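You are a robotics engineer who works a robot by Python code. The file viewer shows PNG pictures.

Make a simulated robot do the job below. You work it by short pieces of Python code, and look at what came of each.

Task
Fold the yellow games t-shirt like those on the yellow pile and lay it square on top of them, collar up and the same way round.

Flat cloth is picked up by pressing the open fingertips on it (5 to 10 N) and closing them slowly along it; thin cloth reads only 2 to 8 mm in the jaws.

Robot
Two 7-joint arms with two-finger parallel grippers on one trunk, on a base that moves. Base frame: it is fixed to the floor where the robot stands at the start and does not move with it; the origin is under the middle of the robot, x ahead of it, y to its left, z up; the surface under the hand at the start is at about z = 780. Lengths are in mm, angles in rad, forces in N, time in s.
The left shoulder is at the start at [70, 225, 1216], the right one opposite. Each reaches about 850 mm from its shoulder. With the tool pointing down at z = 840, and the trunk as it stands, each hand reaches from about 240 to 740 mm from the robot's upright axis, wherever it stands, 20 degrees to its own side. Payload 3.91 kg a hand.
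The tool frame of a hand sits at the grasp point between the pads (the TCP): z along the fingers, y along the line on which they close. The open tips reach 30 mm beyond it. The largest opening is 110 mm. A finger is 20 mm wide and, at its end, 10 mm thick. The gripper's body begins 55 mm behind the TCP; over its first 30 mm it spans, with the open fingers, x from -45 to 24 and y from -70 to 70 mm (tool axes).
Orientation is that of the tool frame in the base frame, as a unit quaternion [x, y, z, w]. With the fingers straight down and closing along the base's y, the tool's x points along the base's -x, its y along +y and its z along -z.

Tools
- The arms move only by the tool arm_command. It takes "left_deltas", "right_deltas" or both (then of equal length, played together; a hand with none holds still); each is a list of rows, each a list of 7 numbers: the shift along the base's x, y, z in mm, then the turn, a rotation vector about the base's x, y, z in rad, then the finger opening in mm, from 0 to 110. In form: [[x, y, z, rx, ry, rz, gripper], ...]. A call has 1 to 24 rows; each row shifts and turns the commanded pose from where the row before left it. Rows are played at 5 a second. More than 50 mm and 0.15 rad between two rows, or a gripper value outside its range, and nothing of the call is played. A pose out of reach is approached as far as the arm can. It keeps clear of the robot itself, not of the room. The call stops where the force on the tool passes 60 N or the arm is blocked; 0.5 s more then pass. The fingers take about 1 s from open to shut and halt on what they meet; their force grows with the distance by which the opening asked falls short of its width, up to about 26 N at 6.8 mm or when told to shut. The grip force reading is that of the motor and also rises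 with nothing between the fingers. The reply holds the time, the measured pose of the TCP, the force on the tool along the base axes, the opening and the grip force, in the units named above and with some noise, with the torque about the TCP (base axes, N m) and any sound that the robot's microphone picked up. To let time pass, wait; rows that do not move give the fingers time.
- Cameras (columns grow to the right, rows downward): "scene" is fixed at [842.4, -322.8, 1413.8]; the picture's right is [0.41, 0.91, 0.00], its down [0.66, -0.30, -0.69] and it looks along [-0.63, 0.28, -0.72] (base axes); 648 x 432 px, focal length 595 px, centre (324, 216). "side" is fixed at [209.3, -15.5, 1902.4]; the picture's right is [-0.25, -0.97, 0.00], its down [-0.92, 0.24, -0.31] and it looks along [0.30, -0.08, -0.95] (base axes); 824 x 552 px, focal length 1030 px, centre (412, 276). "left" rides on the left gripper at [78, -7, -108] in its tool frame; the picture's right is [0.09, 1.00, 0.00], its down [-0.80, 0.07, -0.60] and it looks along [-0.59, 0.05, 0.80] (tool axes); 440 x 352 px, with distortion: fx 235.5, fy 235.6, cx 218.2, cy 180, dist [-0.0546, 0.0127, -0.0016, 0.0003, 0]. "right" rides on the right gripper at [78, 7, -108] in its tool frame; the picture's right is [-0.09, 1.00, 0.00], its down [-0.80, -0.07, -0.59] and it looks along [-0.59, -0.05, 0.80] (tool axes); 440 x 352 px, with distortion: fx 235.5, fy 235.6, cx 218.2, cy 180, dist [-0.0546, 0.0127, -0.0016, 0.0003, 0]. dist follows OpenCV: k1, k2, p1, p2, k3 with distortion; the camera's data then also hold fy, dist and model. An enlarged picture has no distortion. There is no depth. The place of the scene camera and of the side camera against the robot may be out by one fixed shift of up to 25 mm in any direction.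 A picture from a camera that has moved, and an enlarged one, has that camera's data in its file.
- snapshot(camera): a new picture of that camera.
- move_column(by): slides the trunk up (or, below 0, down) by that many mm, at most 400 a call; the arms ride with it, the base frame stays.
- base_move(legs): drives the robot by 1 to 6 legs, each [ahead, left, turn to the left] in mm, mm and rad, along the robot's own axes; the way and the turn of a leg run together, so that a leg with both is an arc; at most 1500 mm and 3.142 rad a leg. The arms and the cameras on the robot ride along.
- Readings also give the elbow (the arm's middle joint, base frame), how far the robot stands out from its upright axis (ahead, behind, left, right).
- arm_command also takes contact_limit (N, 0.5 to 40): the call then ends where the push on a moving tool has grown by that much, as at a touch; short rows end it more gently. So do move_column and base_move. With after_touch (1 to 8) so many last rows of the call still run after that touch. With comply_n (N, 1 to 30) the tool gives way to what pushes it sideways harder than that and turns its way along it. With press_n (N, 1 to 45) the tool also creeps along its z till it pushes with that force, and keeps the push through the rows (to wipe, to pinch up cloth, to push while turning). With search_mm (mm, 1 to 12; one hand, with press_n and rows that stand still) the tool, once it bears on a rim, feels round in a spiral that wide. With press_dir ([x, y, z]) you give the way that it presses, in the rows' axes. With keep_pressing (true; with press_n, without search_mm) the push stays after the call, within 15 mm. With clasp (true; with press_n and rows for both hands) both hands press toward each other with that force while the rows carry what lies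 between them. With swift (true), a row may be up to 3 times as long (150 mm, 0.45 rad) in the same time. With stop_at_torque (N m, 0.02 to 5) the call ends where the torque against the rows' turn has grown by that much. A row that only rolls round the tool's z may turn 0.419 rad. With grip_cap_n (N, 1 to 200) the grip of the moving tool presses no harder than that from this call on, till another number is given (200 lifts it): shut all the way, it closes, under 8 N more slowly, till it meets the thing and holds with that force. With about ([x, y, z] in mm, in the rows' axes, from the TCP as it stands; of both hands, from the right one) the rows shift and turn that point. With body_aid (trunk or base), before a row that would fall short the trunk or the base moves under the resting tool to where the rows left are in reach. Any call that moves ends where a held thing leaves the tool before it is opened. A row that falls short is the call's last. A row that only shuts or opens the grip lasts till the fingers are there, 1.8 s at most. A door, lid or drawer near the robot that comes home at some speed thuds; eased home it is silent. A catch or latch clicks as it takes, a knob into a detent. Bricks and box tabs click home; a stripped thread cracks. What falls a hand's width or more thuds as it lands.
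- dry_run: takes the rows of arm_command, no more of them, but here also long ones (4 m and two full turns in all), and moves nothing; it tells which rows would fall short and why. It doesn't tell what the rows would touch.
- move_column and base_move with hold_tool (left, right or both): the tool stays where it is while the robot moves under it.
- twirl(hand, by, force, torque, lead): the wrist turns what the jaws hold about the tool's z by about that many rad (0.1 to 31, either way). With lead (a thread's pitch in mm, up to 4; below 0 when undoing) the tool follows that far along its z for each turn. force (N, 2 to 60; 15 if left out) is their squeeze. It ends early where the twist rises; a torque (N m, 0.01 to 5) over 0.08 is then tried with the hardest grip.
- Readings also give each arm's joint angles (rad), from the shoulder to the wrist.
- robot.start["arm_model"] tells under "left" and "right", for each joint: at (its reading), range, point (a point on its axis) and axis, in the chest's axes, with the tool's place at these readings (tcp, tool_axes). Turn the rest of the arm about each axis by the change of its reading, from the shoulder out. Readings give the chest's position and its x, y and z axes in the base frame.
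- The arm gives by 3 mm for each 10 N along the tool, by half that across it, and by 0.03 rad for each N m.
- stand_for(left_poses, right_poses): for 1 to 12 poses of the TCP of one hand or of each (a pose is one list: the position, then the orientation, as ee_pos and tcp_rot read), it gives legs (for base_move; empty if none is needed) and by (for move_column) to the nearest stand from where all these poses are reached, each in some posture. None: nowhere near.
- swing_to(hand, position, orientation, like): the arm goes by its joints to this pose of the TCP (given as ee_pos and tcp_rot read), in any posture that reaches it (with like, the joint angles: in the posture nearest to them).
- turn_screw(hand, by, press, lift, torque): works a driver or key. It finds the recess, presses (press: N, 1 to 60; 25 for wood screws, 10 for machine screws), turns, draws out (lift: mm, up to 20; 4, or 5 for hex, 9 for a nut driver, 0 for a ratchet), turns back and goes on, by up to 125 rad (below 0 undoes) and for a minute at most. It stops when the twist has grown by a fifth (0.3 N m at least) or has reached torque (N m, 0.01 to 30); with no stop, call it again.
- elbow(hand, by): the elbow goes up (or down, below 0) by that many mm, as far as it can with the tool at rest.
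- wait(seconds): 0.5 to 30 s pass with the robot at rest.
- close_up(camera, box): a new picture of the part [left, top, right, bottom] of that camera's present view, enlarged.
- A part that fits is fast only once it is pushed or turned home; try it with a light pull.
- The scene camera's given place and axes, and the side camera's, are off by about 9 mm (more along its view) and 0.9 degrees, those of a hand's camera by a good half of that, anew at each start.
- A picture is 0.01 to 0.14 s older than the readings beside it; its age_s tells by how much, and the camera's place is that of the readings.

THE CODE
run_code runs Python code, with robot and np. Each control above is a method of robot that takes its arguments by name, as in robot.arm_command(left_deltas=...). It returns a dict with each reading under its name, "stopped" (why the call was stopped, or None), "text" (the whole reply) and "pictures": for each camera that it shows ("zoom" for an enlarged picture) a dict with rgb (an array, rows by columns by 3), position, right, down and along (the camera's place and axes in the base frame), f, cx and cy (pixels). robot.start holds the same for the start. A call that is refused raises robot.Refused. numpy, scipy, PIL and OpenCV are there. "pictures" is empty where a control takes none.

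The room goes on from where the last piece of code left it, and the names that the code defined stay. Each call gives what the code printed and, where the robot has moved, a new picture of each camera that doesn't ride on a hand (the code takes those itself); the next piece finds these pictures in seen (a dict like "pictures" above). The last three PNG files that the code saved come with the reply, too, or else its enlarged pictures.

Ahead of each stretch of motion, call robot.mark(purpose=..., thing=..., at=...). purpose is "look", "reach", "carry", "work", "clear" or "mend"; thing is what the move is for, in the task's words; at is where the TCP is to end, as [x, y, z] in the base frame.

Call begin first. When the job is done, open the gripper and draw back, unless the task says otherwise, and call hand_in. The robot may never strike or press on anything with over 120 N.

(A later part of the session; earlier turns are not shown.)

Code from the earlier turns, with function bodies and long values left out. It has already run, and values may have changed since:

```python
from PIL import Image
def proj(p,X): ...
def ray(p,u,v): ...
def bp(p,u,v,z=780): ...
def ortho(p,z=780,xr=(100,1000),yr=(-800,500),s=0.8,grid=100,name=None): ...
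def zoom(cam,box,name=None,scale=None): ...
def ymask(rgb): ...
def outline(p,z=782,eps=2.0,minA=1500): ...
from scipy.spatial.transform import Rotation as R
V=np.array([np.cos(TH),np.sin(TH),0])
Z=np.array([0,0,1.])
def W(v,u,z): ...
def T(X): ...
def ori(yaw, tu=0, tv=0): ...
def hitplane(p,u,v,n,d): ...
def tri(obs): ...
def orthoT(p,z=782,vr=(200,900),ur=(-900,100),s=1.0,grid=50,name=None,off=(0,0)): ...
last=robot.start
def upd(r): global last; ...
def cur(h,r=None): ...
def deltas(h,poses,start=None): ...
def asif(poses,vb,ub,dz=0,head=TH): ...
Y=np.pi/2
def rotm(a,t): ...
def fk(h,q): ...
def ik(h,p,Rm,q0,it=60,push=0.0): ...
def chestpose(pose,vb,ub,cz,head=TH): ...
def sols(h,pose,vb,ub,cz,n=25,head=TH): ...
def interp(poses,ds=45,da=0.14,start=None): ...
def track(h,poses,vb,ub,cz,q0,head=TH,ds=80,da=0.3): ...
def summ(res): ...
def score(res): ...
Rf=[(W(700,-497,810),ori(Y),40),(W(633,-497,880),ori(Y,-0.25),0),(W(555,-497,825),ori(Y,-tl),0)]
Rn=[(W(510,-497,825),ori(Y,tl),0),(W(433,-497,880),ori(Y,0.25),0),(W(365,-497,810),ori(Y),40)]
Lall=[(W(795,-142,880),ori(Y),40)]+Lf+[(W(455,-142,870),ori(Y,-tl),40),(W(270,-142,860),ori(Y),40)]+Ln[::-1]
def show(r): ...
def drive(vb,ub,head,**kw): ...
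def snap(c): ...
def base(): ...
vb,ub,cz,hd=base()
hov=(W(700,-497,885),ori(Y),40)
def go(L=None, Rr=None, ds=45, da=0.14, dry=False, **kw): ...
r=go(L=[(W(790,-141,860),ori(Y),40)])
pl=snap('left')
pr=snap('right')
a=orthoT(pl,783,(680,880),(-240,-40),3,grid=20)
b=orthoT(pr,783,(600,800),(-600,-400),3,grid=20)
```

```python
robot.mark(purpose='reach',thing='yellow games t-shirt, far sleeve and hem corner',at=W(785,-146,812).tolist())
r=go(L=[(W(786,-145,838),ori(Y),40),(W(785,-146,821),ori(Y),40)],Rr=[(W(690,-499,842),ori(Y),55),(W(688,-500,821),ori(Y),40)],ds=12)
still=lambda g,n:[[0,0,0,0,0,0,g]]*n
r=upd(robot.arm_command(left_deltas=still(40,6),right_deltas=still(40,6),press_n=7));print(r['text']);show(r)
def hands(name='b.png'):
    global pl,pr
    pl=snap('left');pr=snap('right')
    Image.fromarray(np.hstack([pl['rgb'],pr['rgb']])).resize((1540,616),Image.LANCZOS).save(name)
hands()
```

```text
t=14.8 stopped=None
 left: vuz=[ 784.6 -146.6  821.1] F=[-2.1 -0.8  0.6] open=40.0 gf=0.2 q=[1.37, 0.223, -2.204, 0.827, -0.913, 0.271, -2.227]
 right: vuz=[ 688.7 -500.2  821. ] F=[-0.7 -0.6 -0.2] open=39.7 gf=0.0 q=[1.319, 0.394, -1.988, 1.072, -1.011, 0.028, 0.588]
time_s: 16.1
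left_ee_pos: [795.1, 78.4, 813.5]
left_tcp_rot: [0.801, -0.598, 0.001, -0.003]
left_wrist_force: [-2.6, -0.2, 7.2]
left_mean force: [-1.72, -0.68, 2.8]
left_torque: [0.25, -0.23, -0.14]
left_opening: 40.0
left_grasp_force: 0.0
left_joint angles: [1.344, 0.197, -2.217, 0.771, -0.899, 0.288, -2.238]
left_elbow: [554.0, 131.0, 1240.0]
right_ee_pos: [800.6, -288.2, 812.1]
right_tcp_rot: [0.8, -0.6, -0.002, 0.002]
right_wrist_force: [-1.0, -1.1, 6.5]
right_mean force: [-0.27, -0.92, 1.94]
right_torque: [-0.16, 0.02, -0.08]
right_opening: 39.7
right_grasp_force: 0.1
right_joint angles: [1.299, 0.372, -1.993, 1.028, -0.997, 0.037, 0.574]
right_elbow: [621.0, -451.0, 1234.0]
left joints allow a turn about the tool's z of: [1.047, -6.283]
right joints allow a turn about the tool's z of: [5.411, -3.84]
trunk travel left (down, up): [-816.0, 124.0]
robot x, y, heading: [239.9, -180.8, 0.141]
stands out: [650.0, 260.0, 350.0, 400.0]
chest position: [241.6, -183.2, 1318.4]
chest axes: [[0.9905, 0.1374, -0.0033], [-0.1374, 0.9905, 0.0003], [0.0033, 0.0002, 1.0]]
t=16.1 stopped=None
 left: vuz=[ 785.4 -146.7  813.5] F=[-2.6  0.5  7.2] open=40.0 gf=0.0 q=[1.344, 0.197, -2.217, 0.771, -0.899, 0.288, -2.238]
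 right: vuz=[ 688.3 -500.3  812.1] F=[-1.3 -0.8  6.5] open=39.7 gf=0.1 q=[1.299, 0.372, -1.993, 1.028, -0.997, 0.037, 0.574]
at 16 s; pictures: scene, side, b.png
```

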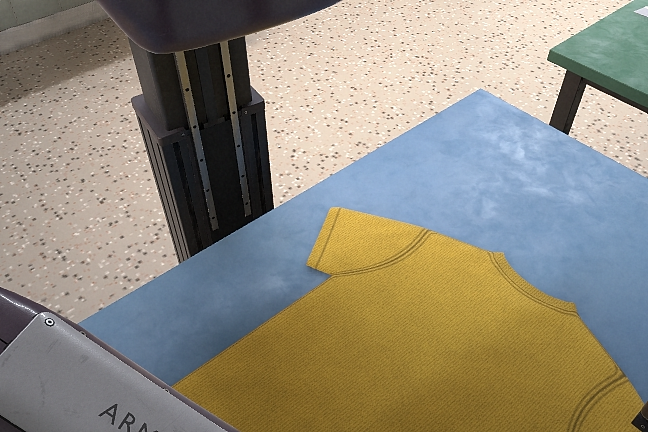

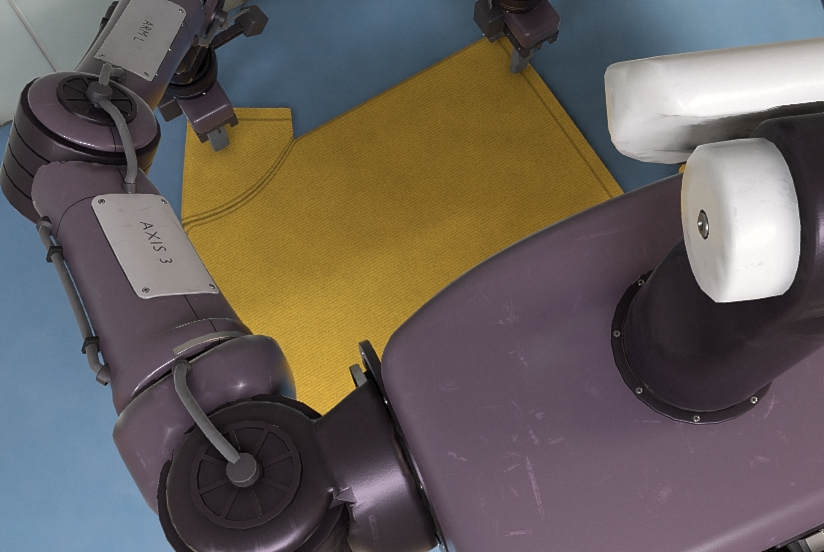

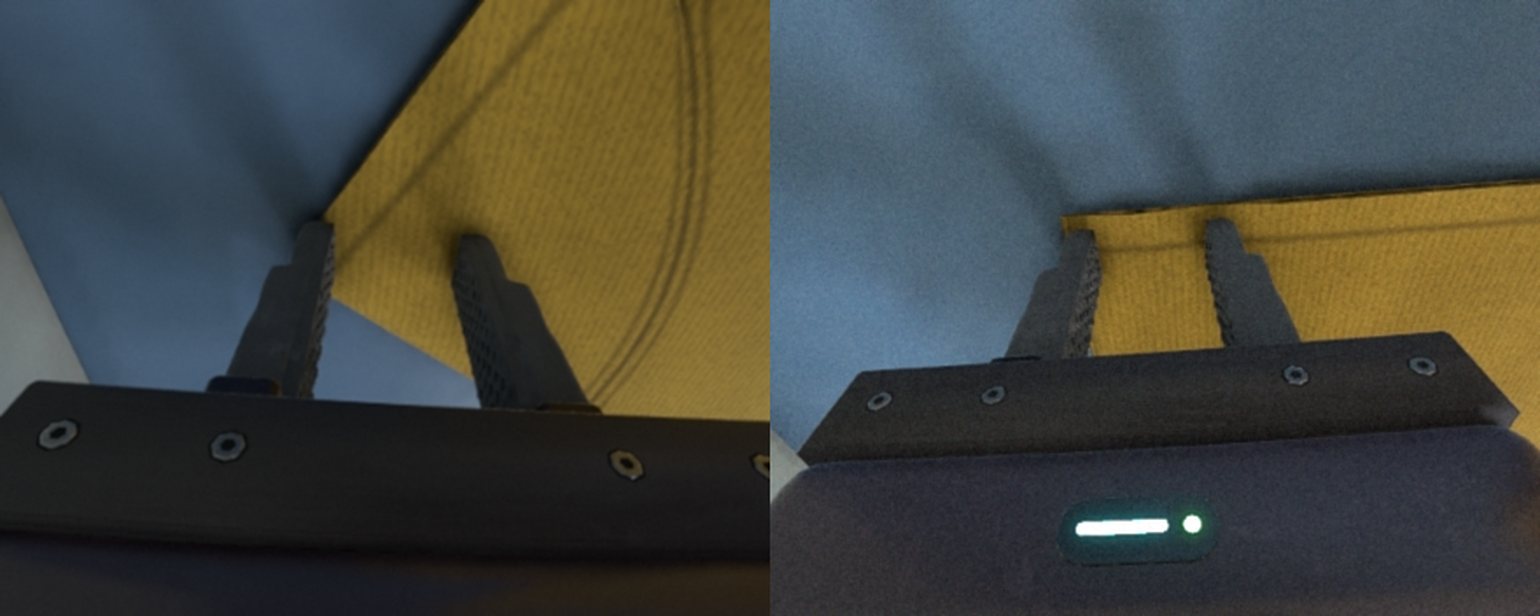

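```python
def pinch(dirs,g0=40,step=5,press=7,frac=0.5):
    a={}
    for h,d in dirs.items():
        n=int(round(g0/step));rows=[[*(np.array(d)*step*frac).round(2).tolist(),0,0,0,float(max(0,g0-step*(k+1)))] for k in range(n)]
        a[h+'_deltas']=rows+still(0,3)
    r=upd(robot.arm_command(**a,press_n=press));show(r);return r
robot.mark(purpose='work',thing='pinch the far sleeve and hem corner of the yellow games t-shirt',at=W(767,-146,813).tolist())
r=pinch({'left':-V,'right':-V},frac=0.45)
hands()
```

```text
t=18.5 stopped=None
 left: vuz=[ 768.4 -146.7  813.6] F=[ 2.7 -1.8  7. ] open=4.6 gf=5.5 q=[1.367, 0.264, -2.192, 0.916, -0.894, 0.208, -2.194]
 right: vuz=[ 671.4 -499.5  812.2] F=[1.8 0.2 6.9] open=4.1 gf=25.9 q=[1.299, 0.435, -1.983, 1.141, -0.99, -0.019, 0.609]
at 19 s; pictures: scene, side, b.png
```

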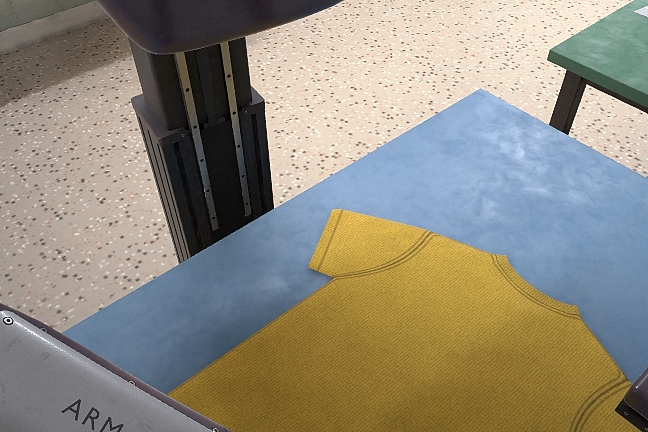

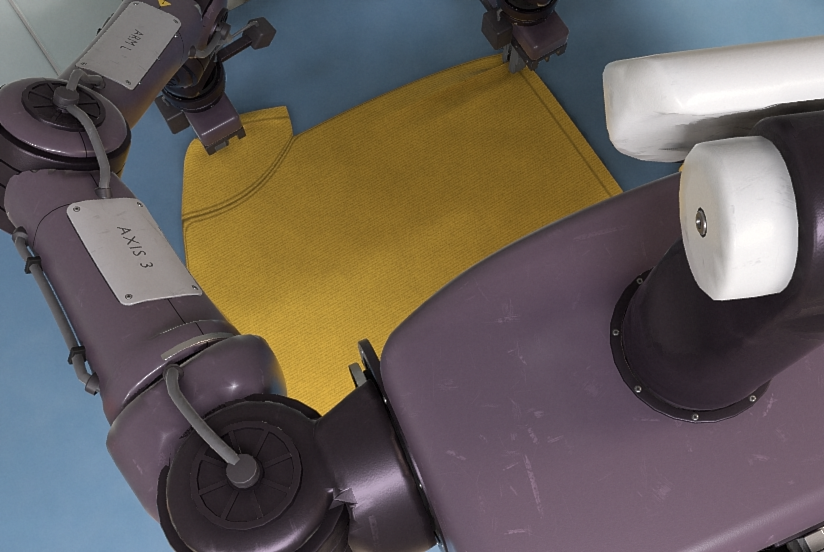

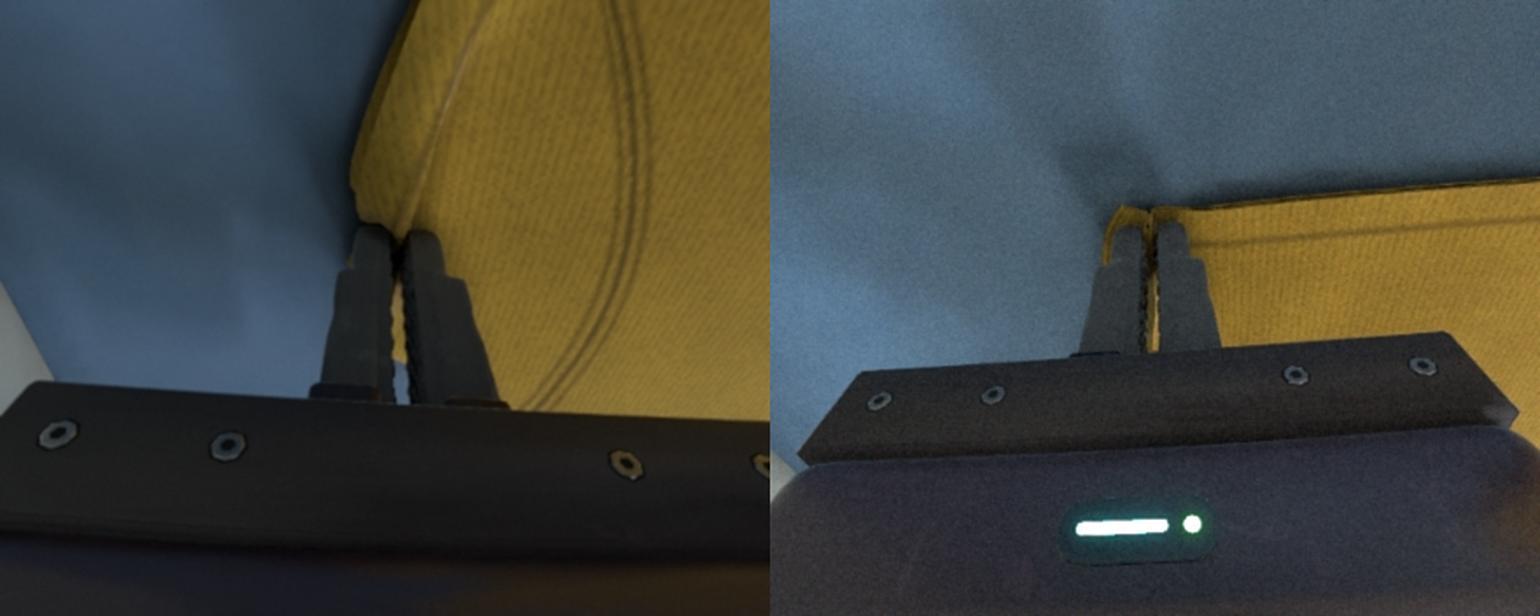

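```python
a=zoom('left',[170,70,290,220]);b=zoom('right',[160,80,280,220])
Image.fromarray(np.hstack([a['rgb'],b['rgb']])).resize((1540,616),Image.LANCZOS).save('b.png')
c=zoom('side',[160,20,560,240],'c.png',1.5)
```

```text
at 19 s; pictures: b.png, c.png
```

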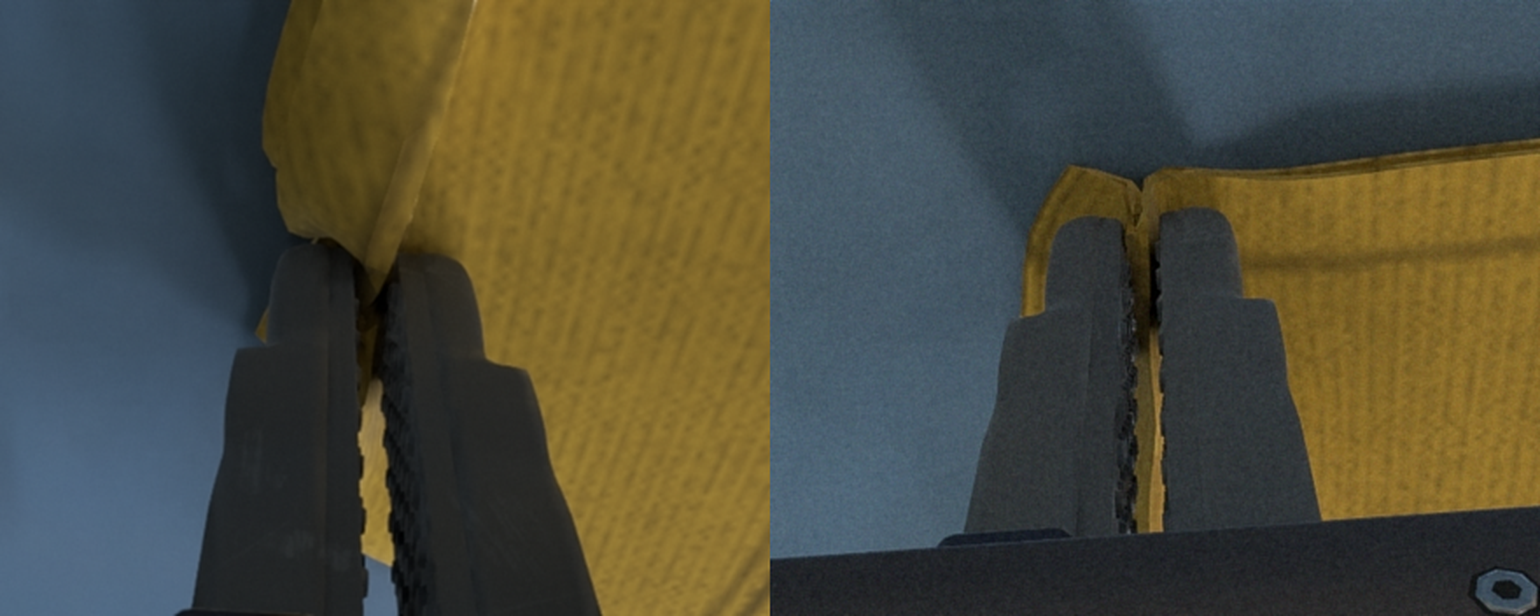

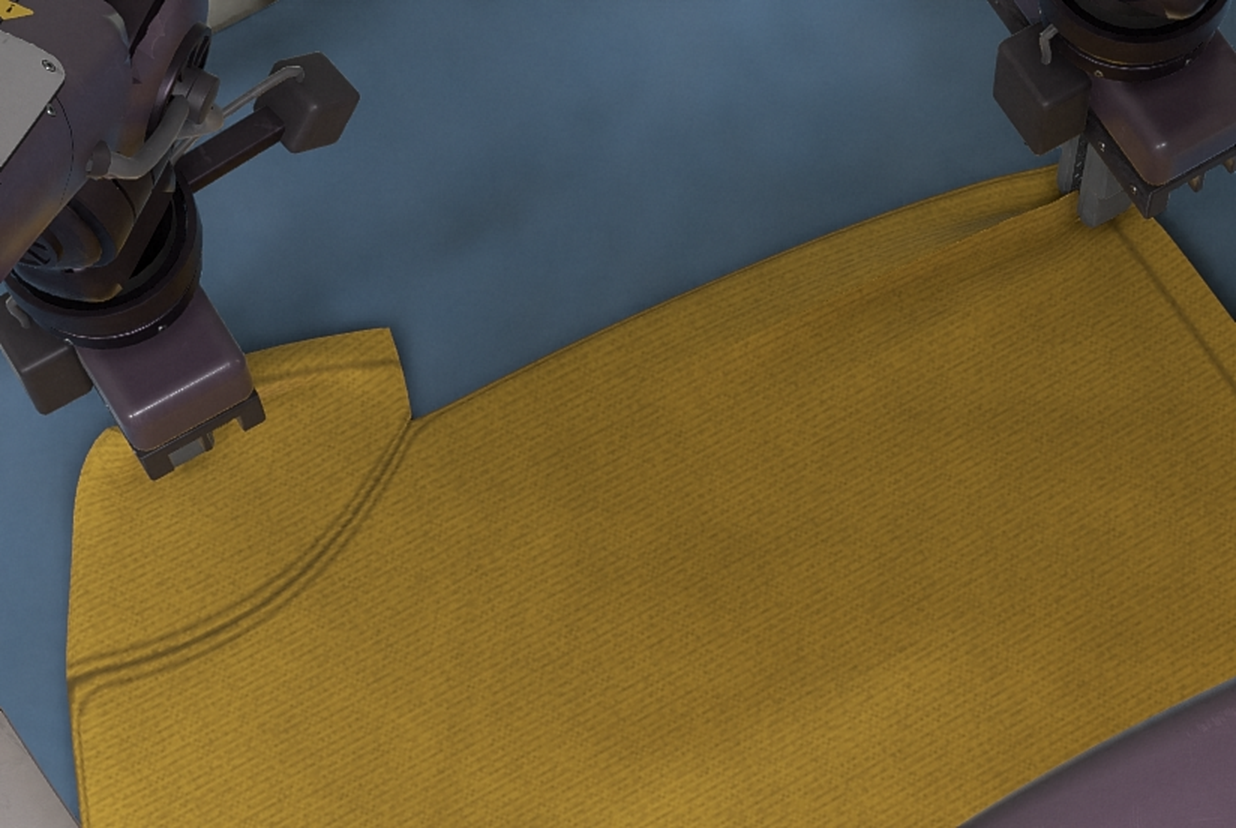

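```python
def tip(v,u,z,q,g): return (W(v,u,z)-30*q.apply([0,0,1]),q,g)
def tipnow(h):
    p,q,g=cur(h);return T(p+30*q.apply([0,0,1]))
def arc(v0,v1,u,H,z0,z1,tilt,ss,yaw=Y):
    out=[]
    for s in ss:
        th=np.pi*s
        out.append(tip((v0+v1)/2+(v0-v1)/2*np.cos(th),u,z0+(z1-z0)*s+H*np.sin(th)**1.2,ori(yaw,tilt*s),0))
    return out
ss=np.linspace(0,1,13)[1:]
LA=arc(768.4,516,-146.7,100,783,800,-0.75,ss);RA=arc(671.4,600,-499.5,32,782,798,-0.85,ss)
def setg(h,g):
    last[h+'_opening']=g
setg('left',0);setg('right',0)
r=go(L=LA,Rr=RA,dry=True)
if 'every row' in r['text']:
    robot.mark(purpose='work',thing='fold the far side of the yellow games t-shirt in',at=LA[-1][0].tolist())
    r=go(L=LA[:6],Rr=RA[:6]);hands()
```

```text
dry 12 every row is in reach
t=20.3 stopped=None
 left: vuz=[ 629.8 -146.4  916.2] F=[-1.4 -0.6 -1.7] open=4.6 gf=5.5 q=[1.607, 0.66, -2.176, 2.007, -0.958, -0.571, -1.744]
 right: vuz=[ 621.9 -500.3  845.8] F=[-0.9 -1.1  0.5] open=3.8 gf=26.3 q=[1.318, 0.822, -2.063, 1.773, -0.567, -0.564, 0.602]
at 20 s; pictures: scene, side, b.png
```

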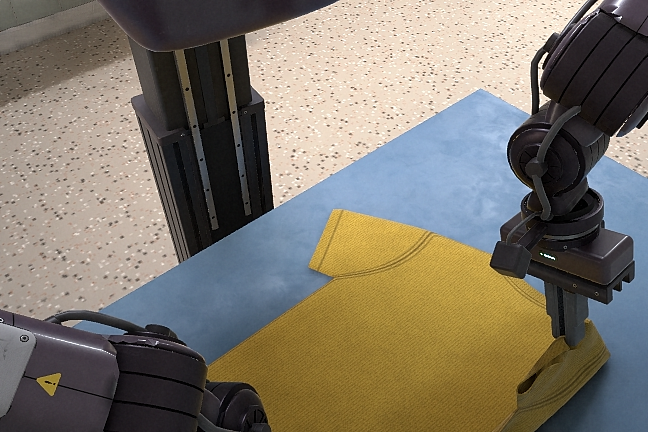

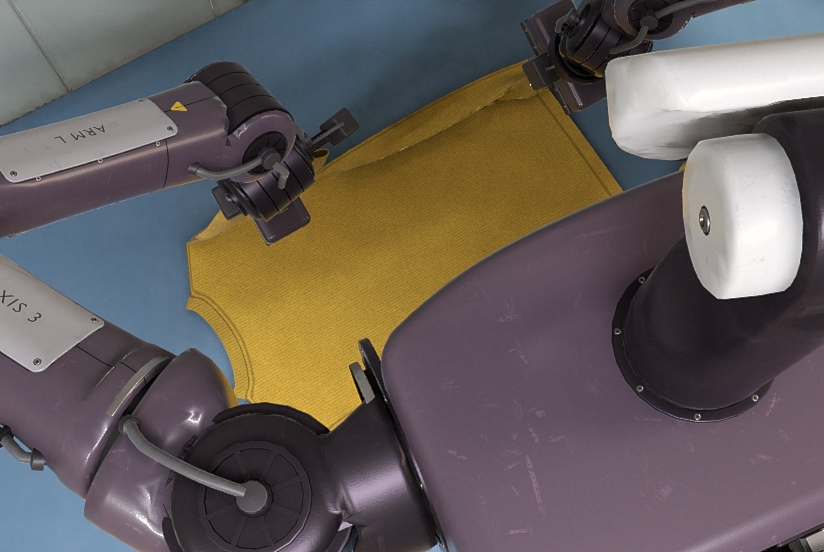

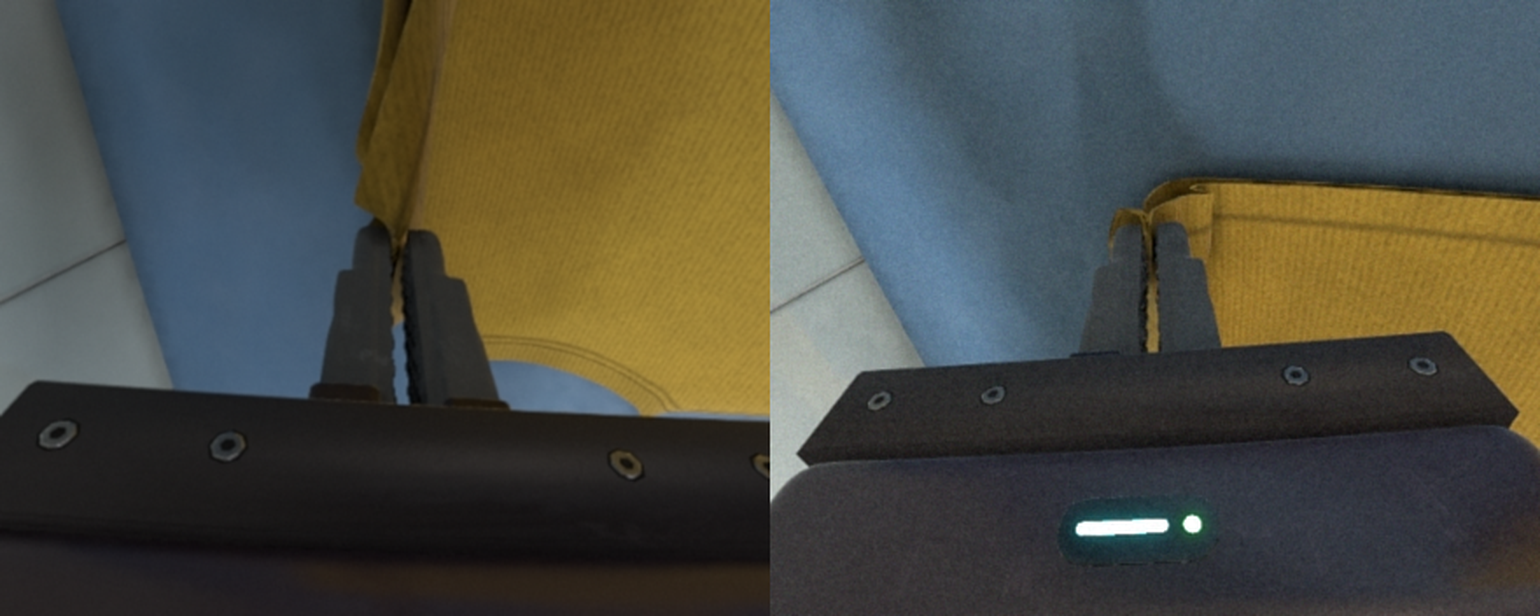

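```python
setg('left',0);setg('right',0)
r=go(L=LA[6:],Rr=RA[6:]);hands()
def top(name='a.png',vr=(230,850),ur=(-650,50),s=1.5,z=786):
    ps=snap('side');pc=snap('scene')
    orthoT(ps,z,vr,ur,s,name=name,off=(7,-5));return ps,pc
ps,pc=top()
```

```text
t=22.4 stopped=None
 left: vuz=[ 494.4 -147.   822.7] F=[-1.3  0.5 -2. ] open=4.3 gf=4.5 q=[1.105, 0.379, -2.354, 1.963, -0.998, -1.492, -1.328]
 right: vuz=[ 576.7 -499.6  817.7] F=[-1.5 -0.8  1. ] open=3.8 gf=25.8 q=[0.93, 0.908, -2.182, 1.803, 0.618, -0.745, -0.202]
at 23 s; pictures: scene, side, b.png, a.png
```

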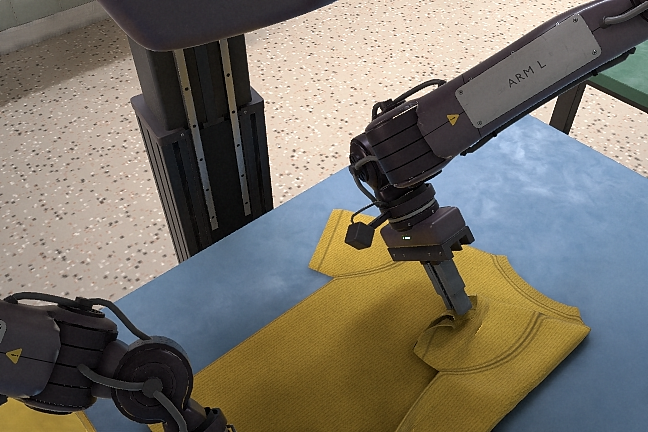

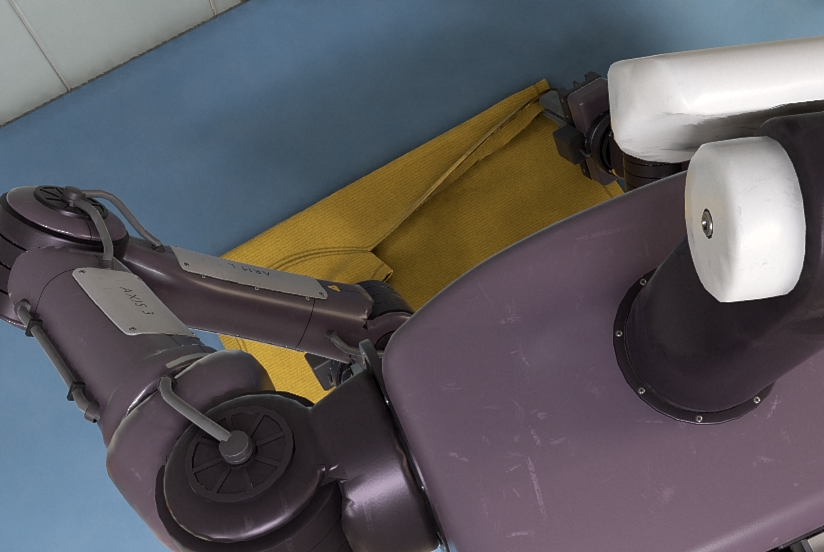

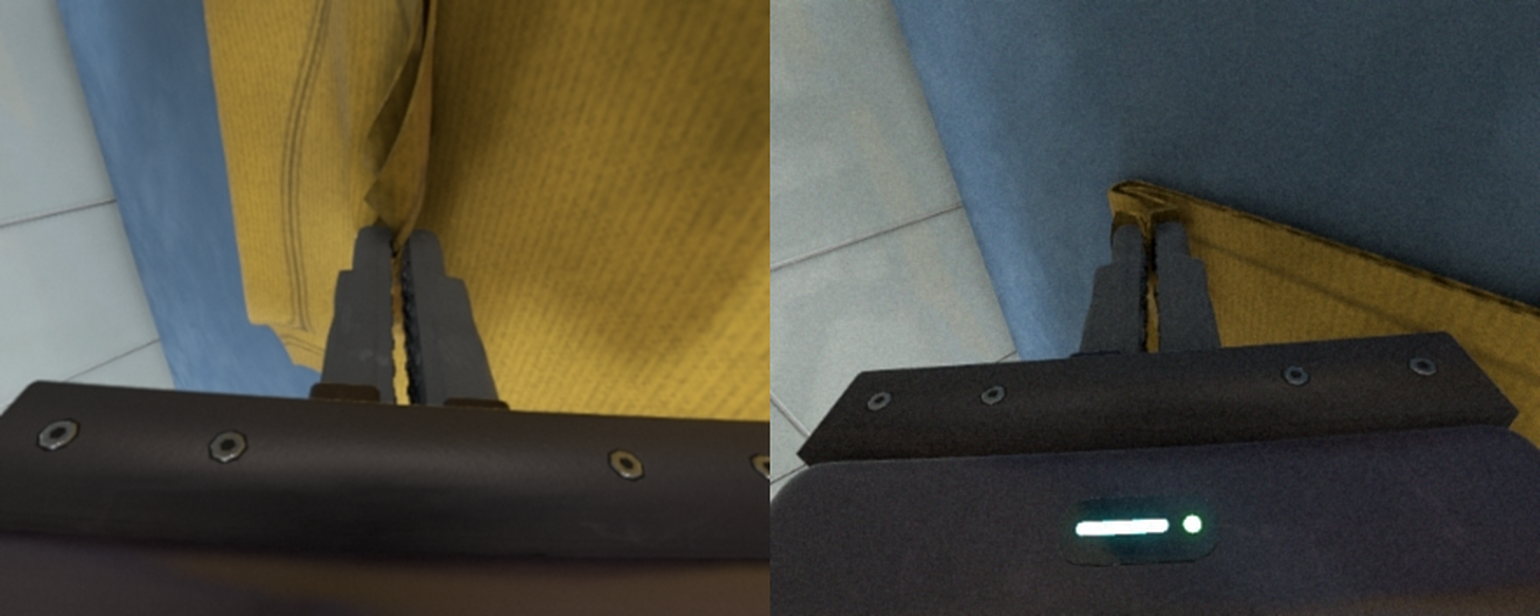

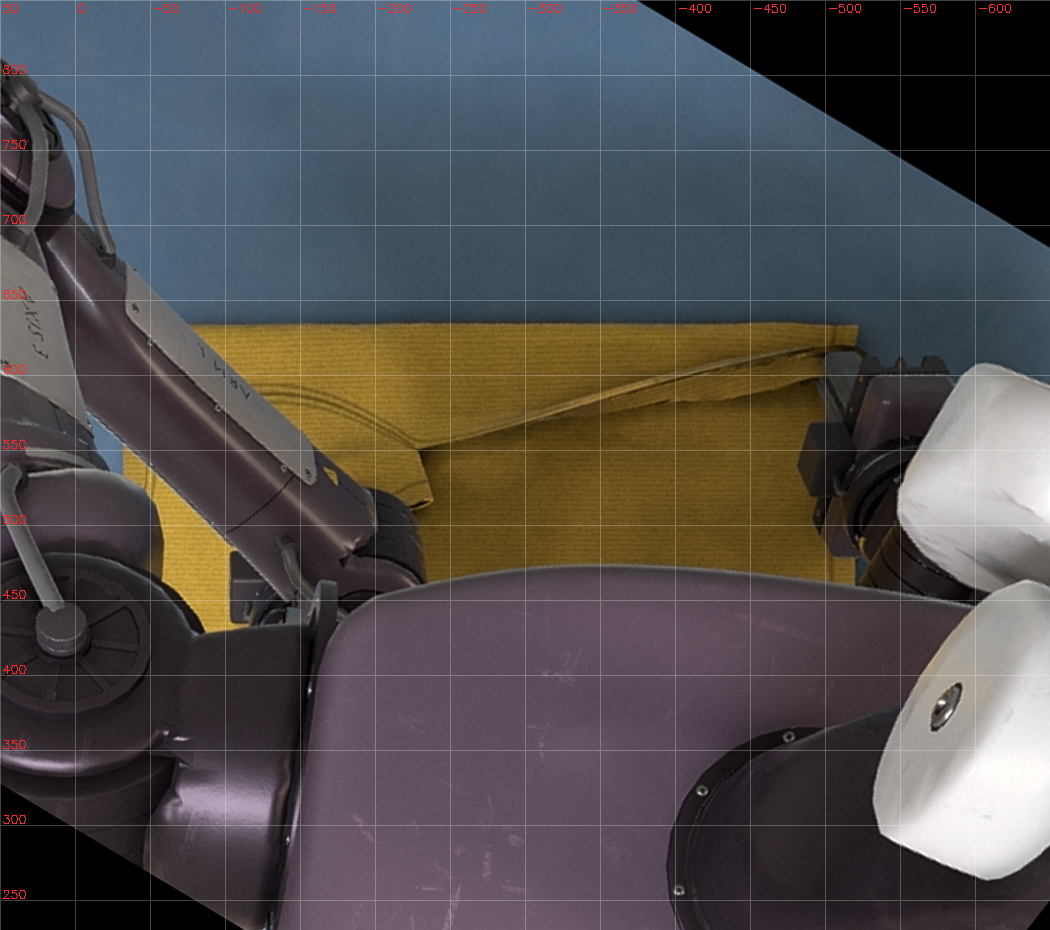

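```python
def off(h,dv,du,dz,g,q=None):
    p,q0,_=cur(h);return (p+W(dv,du,dz),q or q0,g)
robot.mark(purpose='clear',thing='let go of the far side of the yellow games t-shirt',at=off('left',-80,0,60,40)[0].tolist())
def rel(h,sg):
    return [off(h,0,0,1,14),off(h,0,0,2,14),off(h,0,0,3,14),off(h,sg*10,0,3,14),off(h,sg*22,0,3,14),off(h,sg*35,0,4,14),off(h,sg*48,0,7,14),off(h,sg*60,0,16,18),off(h,sg*72,0,38,28),off(h,sg*80,0,65,40)]
r=go(L=rel('left',-1),Rr=rel('right',-1));hands();ps,pc=top()
```

```text
t=25.1 stopped=None
 left: vuz=[ 415.8 -146.7  887. ] F=[-0.5  0.2 -2. ] open=39.7 gf=0.0 q=[0.773, 0.648, -2.061, 2.241, -0.941, -1.855, -1.691]
 right: vuz=[ 497.6 -500.2  883.4] F=[-1.1 -1.4 -1.2] open=40.0 gf=0.1 q=[0.787, 1.147, -2.155, 2.152, 0.895, -0.744, -0.593]
at 25 s; pictures: scene, side, b.png, a.png
```

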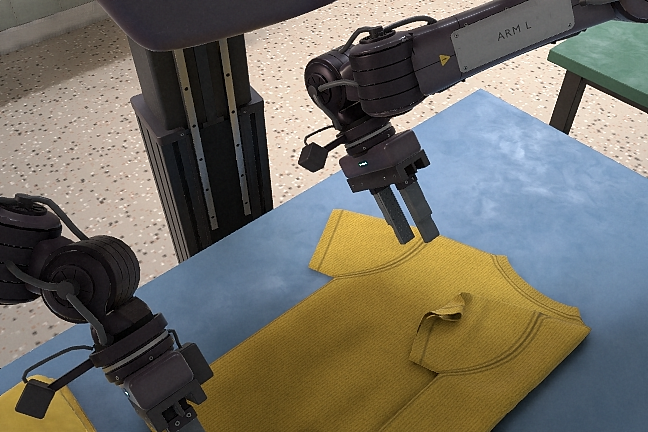

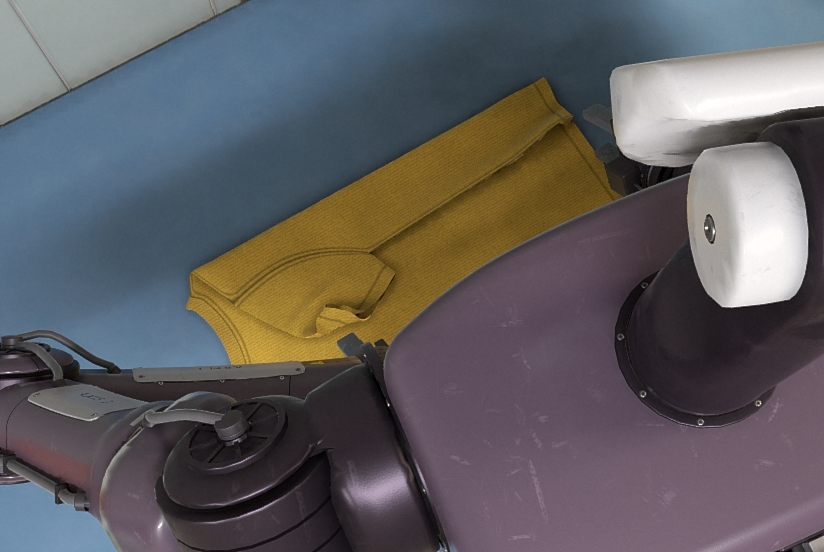

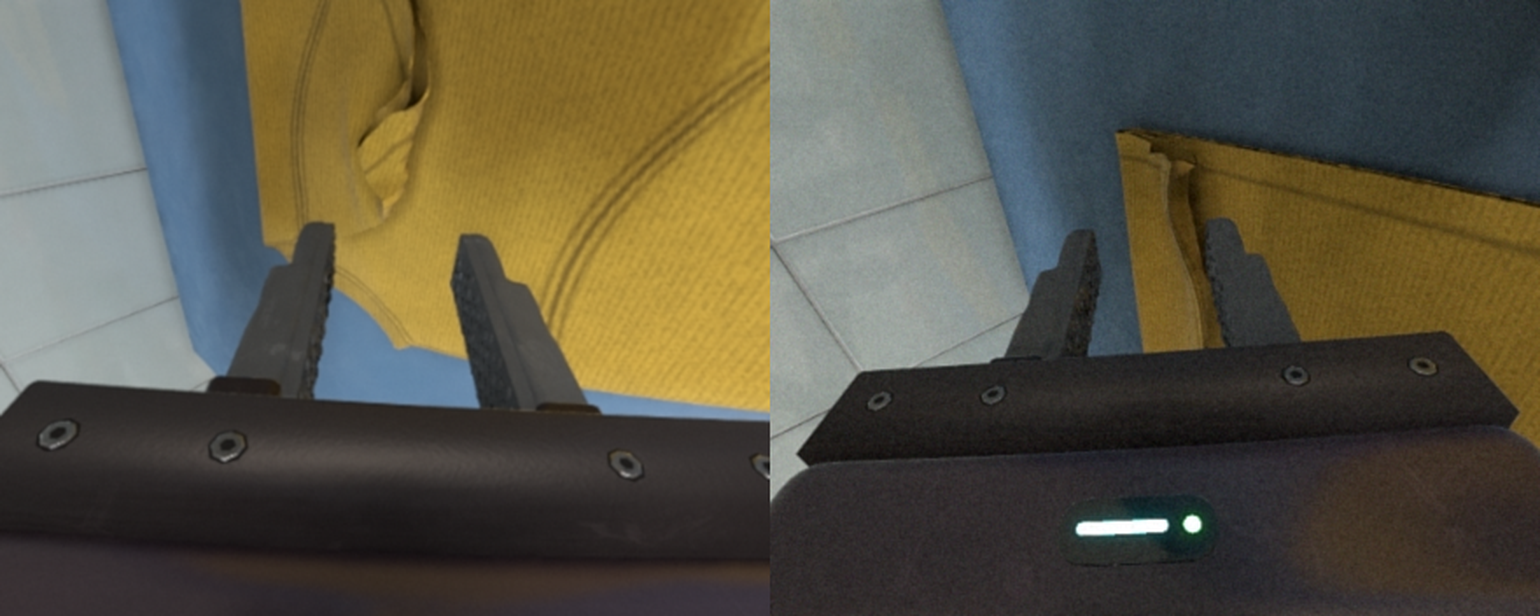

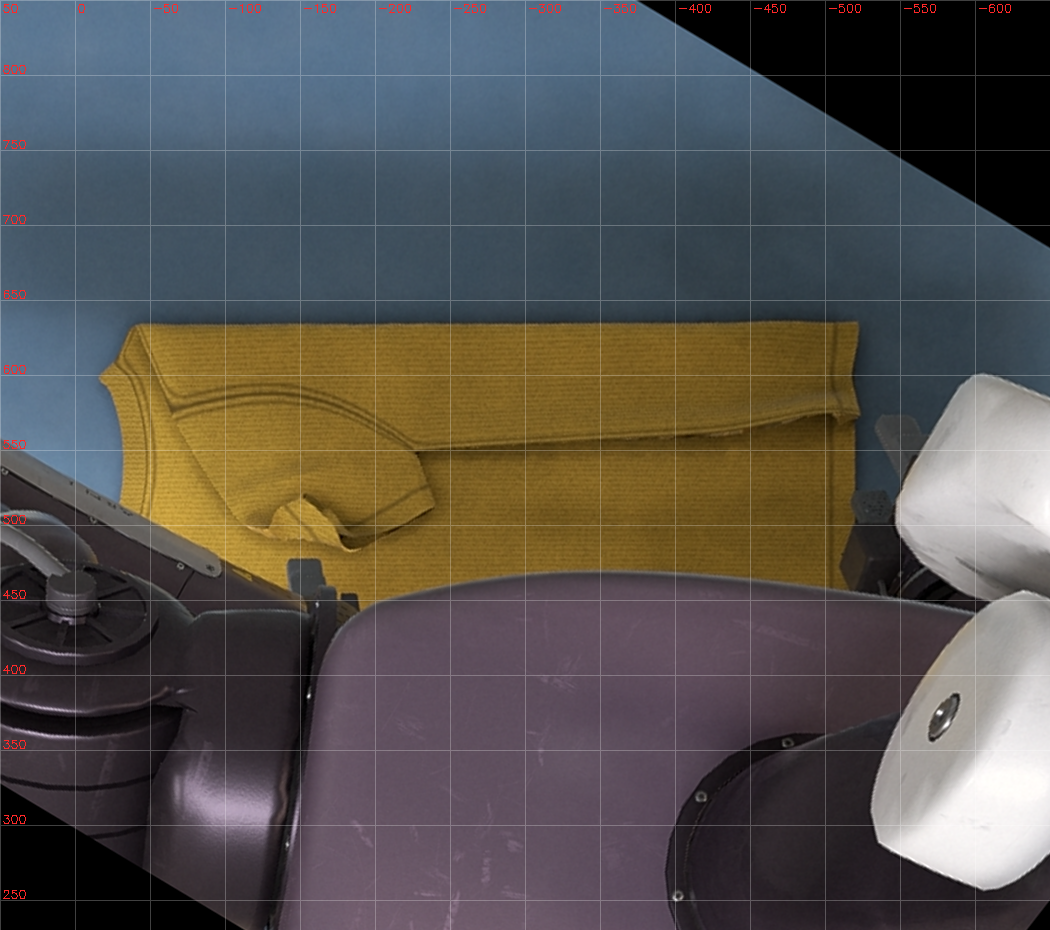

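```python
a=zoom('scene',[380,260,520,380],'a.png',1.5)
b=zoom('right',[180,50,290,210],'b.png',2.5)
c=zoom('side',[470,60,620,190],'c.png',1.2)
```

```text
at 25 s; pictures: a.png, b.png, c.png
```

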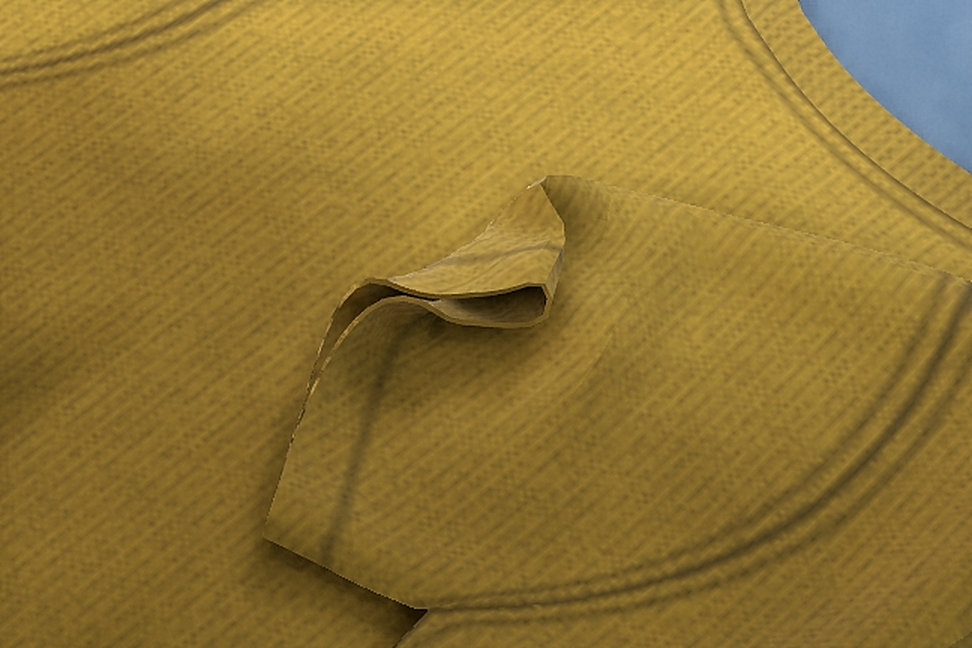

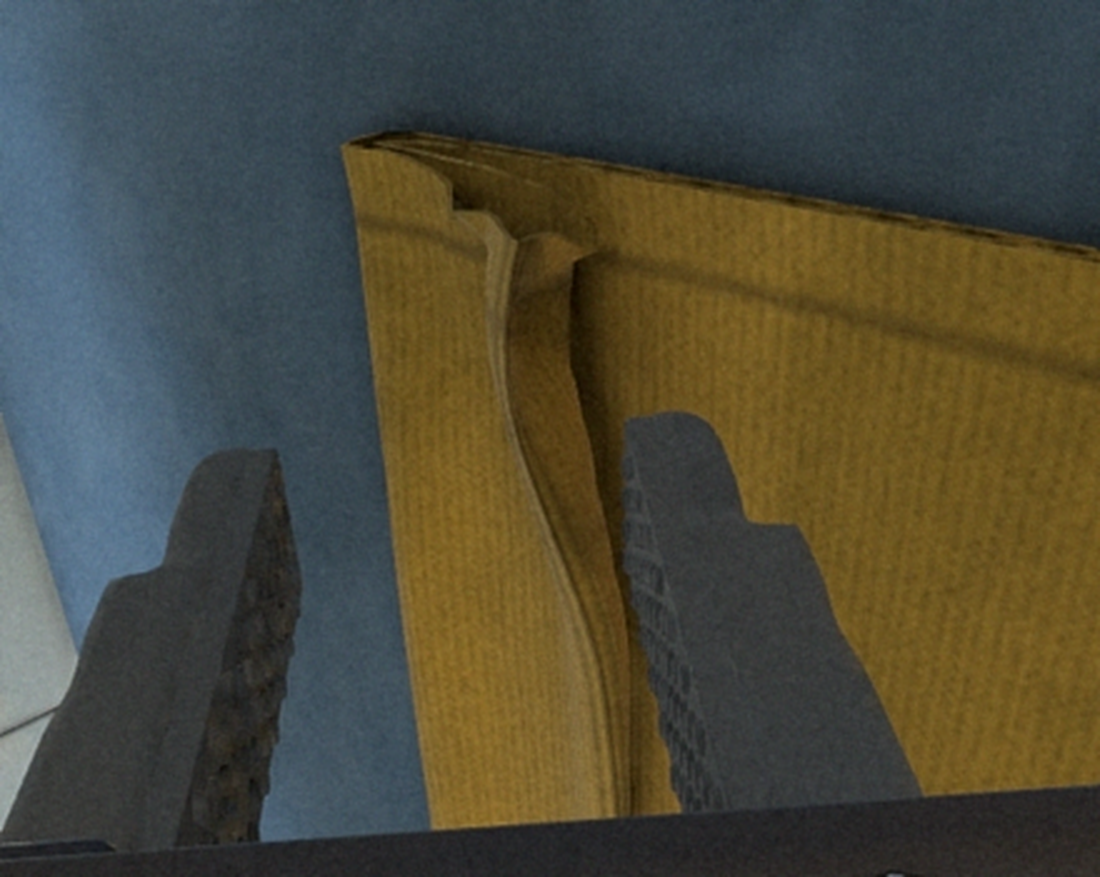

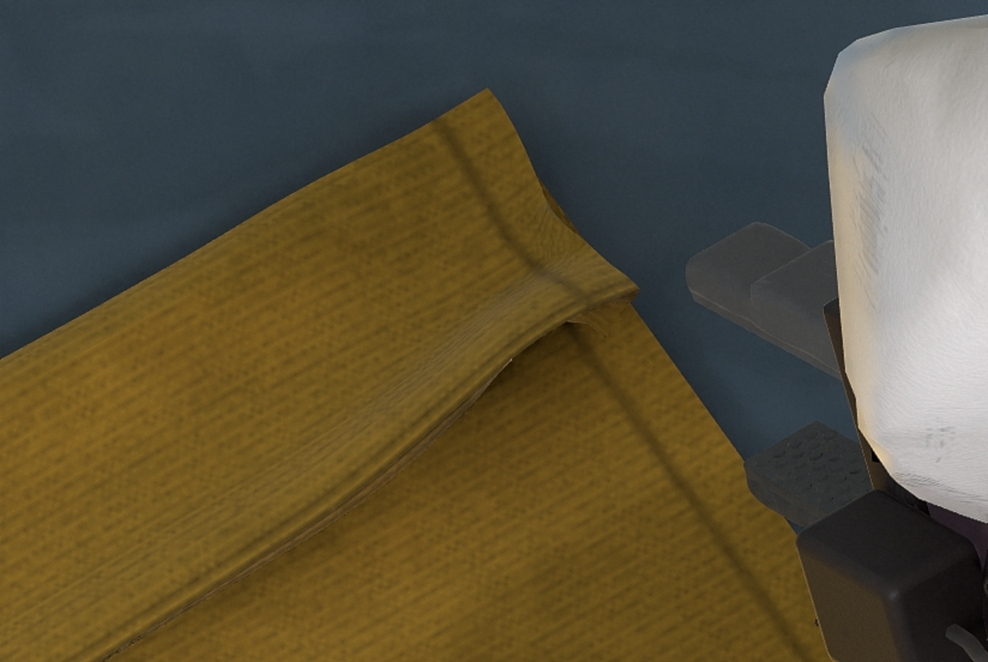

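```python
q0=ori(Y)
Lw=[(W(545,-152,868),ori(Y,-0.1),28),(W(556,-152,840),q0,28),(W(548,-152,823),q0,28),(W(525,-152,822),q0,28),(W(500,-152,821),q0,28),(W(475,-152,820),q0,28),(W(450,-152,819),q0,28),(W(422,-151,820),q0,28),(W(380,-149,835),q0,28),(W(335,-147,846),q0,28),(W(295,-145,848),q0,28),(W(280,-144,845),q0,28)]
Rw=[(W(610,-504,864),ori(Y,-0.1),28),(W(625,-504,838),q0,28),(W(618,-504,821),q0,28),(W(598,-504,820),q0,28),(W(578,-504,819),q0,28),(W(556,-504,819),q0,28),(W(532,-504,819),q0,28),(W(505,-504,820),q0,28),(W(465,-503,835),q0,28),(W(425,-502,846),q0,28),(W(388,-501,848),q0,28),(W(373,-501,845),q0,28)]
r=go(L=Lw,Rr=Rw,dry=True,ds=49)
if 'every row' in r['text']:
    robot.mark(purpose='work',thing='smooth the folded-in sleeve and hem edge of the yellow games t-shirt',at=Lw[7][0].tolist())
    r=go(L=Lw[:8],Rr=Rw[:8],ds=49)
    robot.mark(purpose='reach',thing='yellow games t-shirt, near sleeve and hem corner',at=Lw[-1][0].tolist())
    r=go(L=Lw[8:],Rr=Rw[8:],ds=49)
    hands();ps,pc=top()
    a=orthoT(pl,783,(200,400),(-240,-40),3,grid=20);b=orthoT(pr,783,(280,480),(-600,-400),3,grid=20)
    Image.fromarray(np.hstack([a,b])).save('c.png')
```

```text
dry 17 every row is in reach
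t=28.4 stopped=None
 left: vuz=[ 420.8 -150.2  819.9] F=[-1.9 -1.7  1.2] open=26.7 gf=0.1 q=[0.632, 0.766, -1.529, 2.037, -1.236, -0.862, -1.897]
 right: vuz=[ 504.8 -503.3  819.7] F=[ 0.6 -1.  -0.9] open=28.1 gf=0.2 q=[1.009, 0.883, -1.7, 1.792, -1.072, -0.464, 0.668]
t=29.8 stopped=None
 left: vuz=[ 280.1 -144.   845.3] F=[ 0.5 -0.5 -0.5] open=26.7 gf=0.1 q=[0.621, 0.635, -1.89, 2.243, -1.333, -1.15, -1.405]
 right: vuz=[ 373.1 -500.9  844.8] F=[-0.6 -2.  -0.3] open=28.1 gf=0.1 q=[0.922, 1.152, -1.812, 2.201, -0.97, -0.681, 0.719]
at 30 s; pictures: scene, side, b.png, a.png, c.png
```

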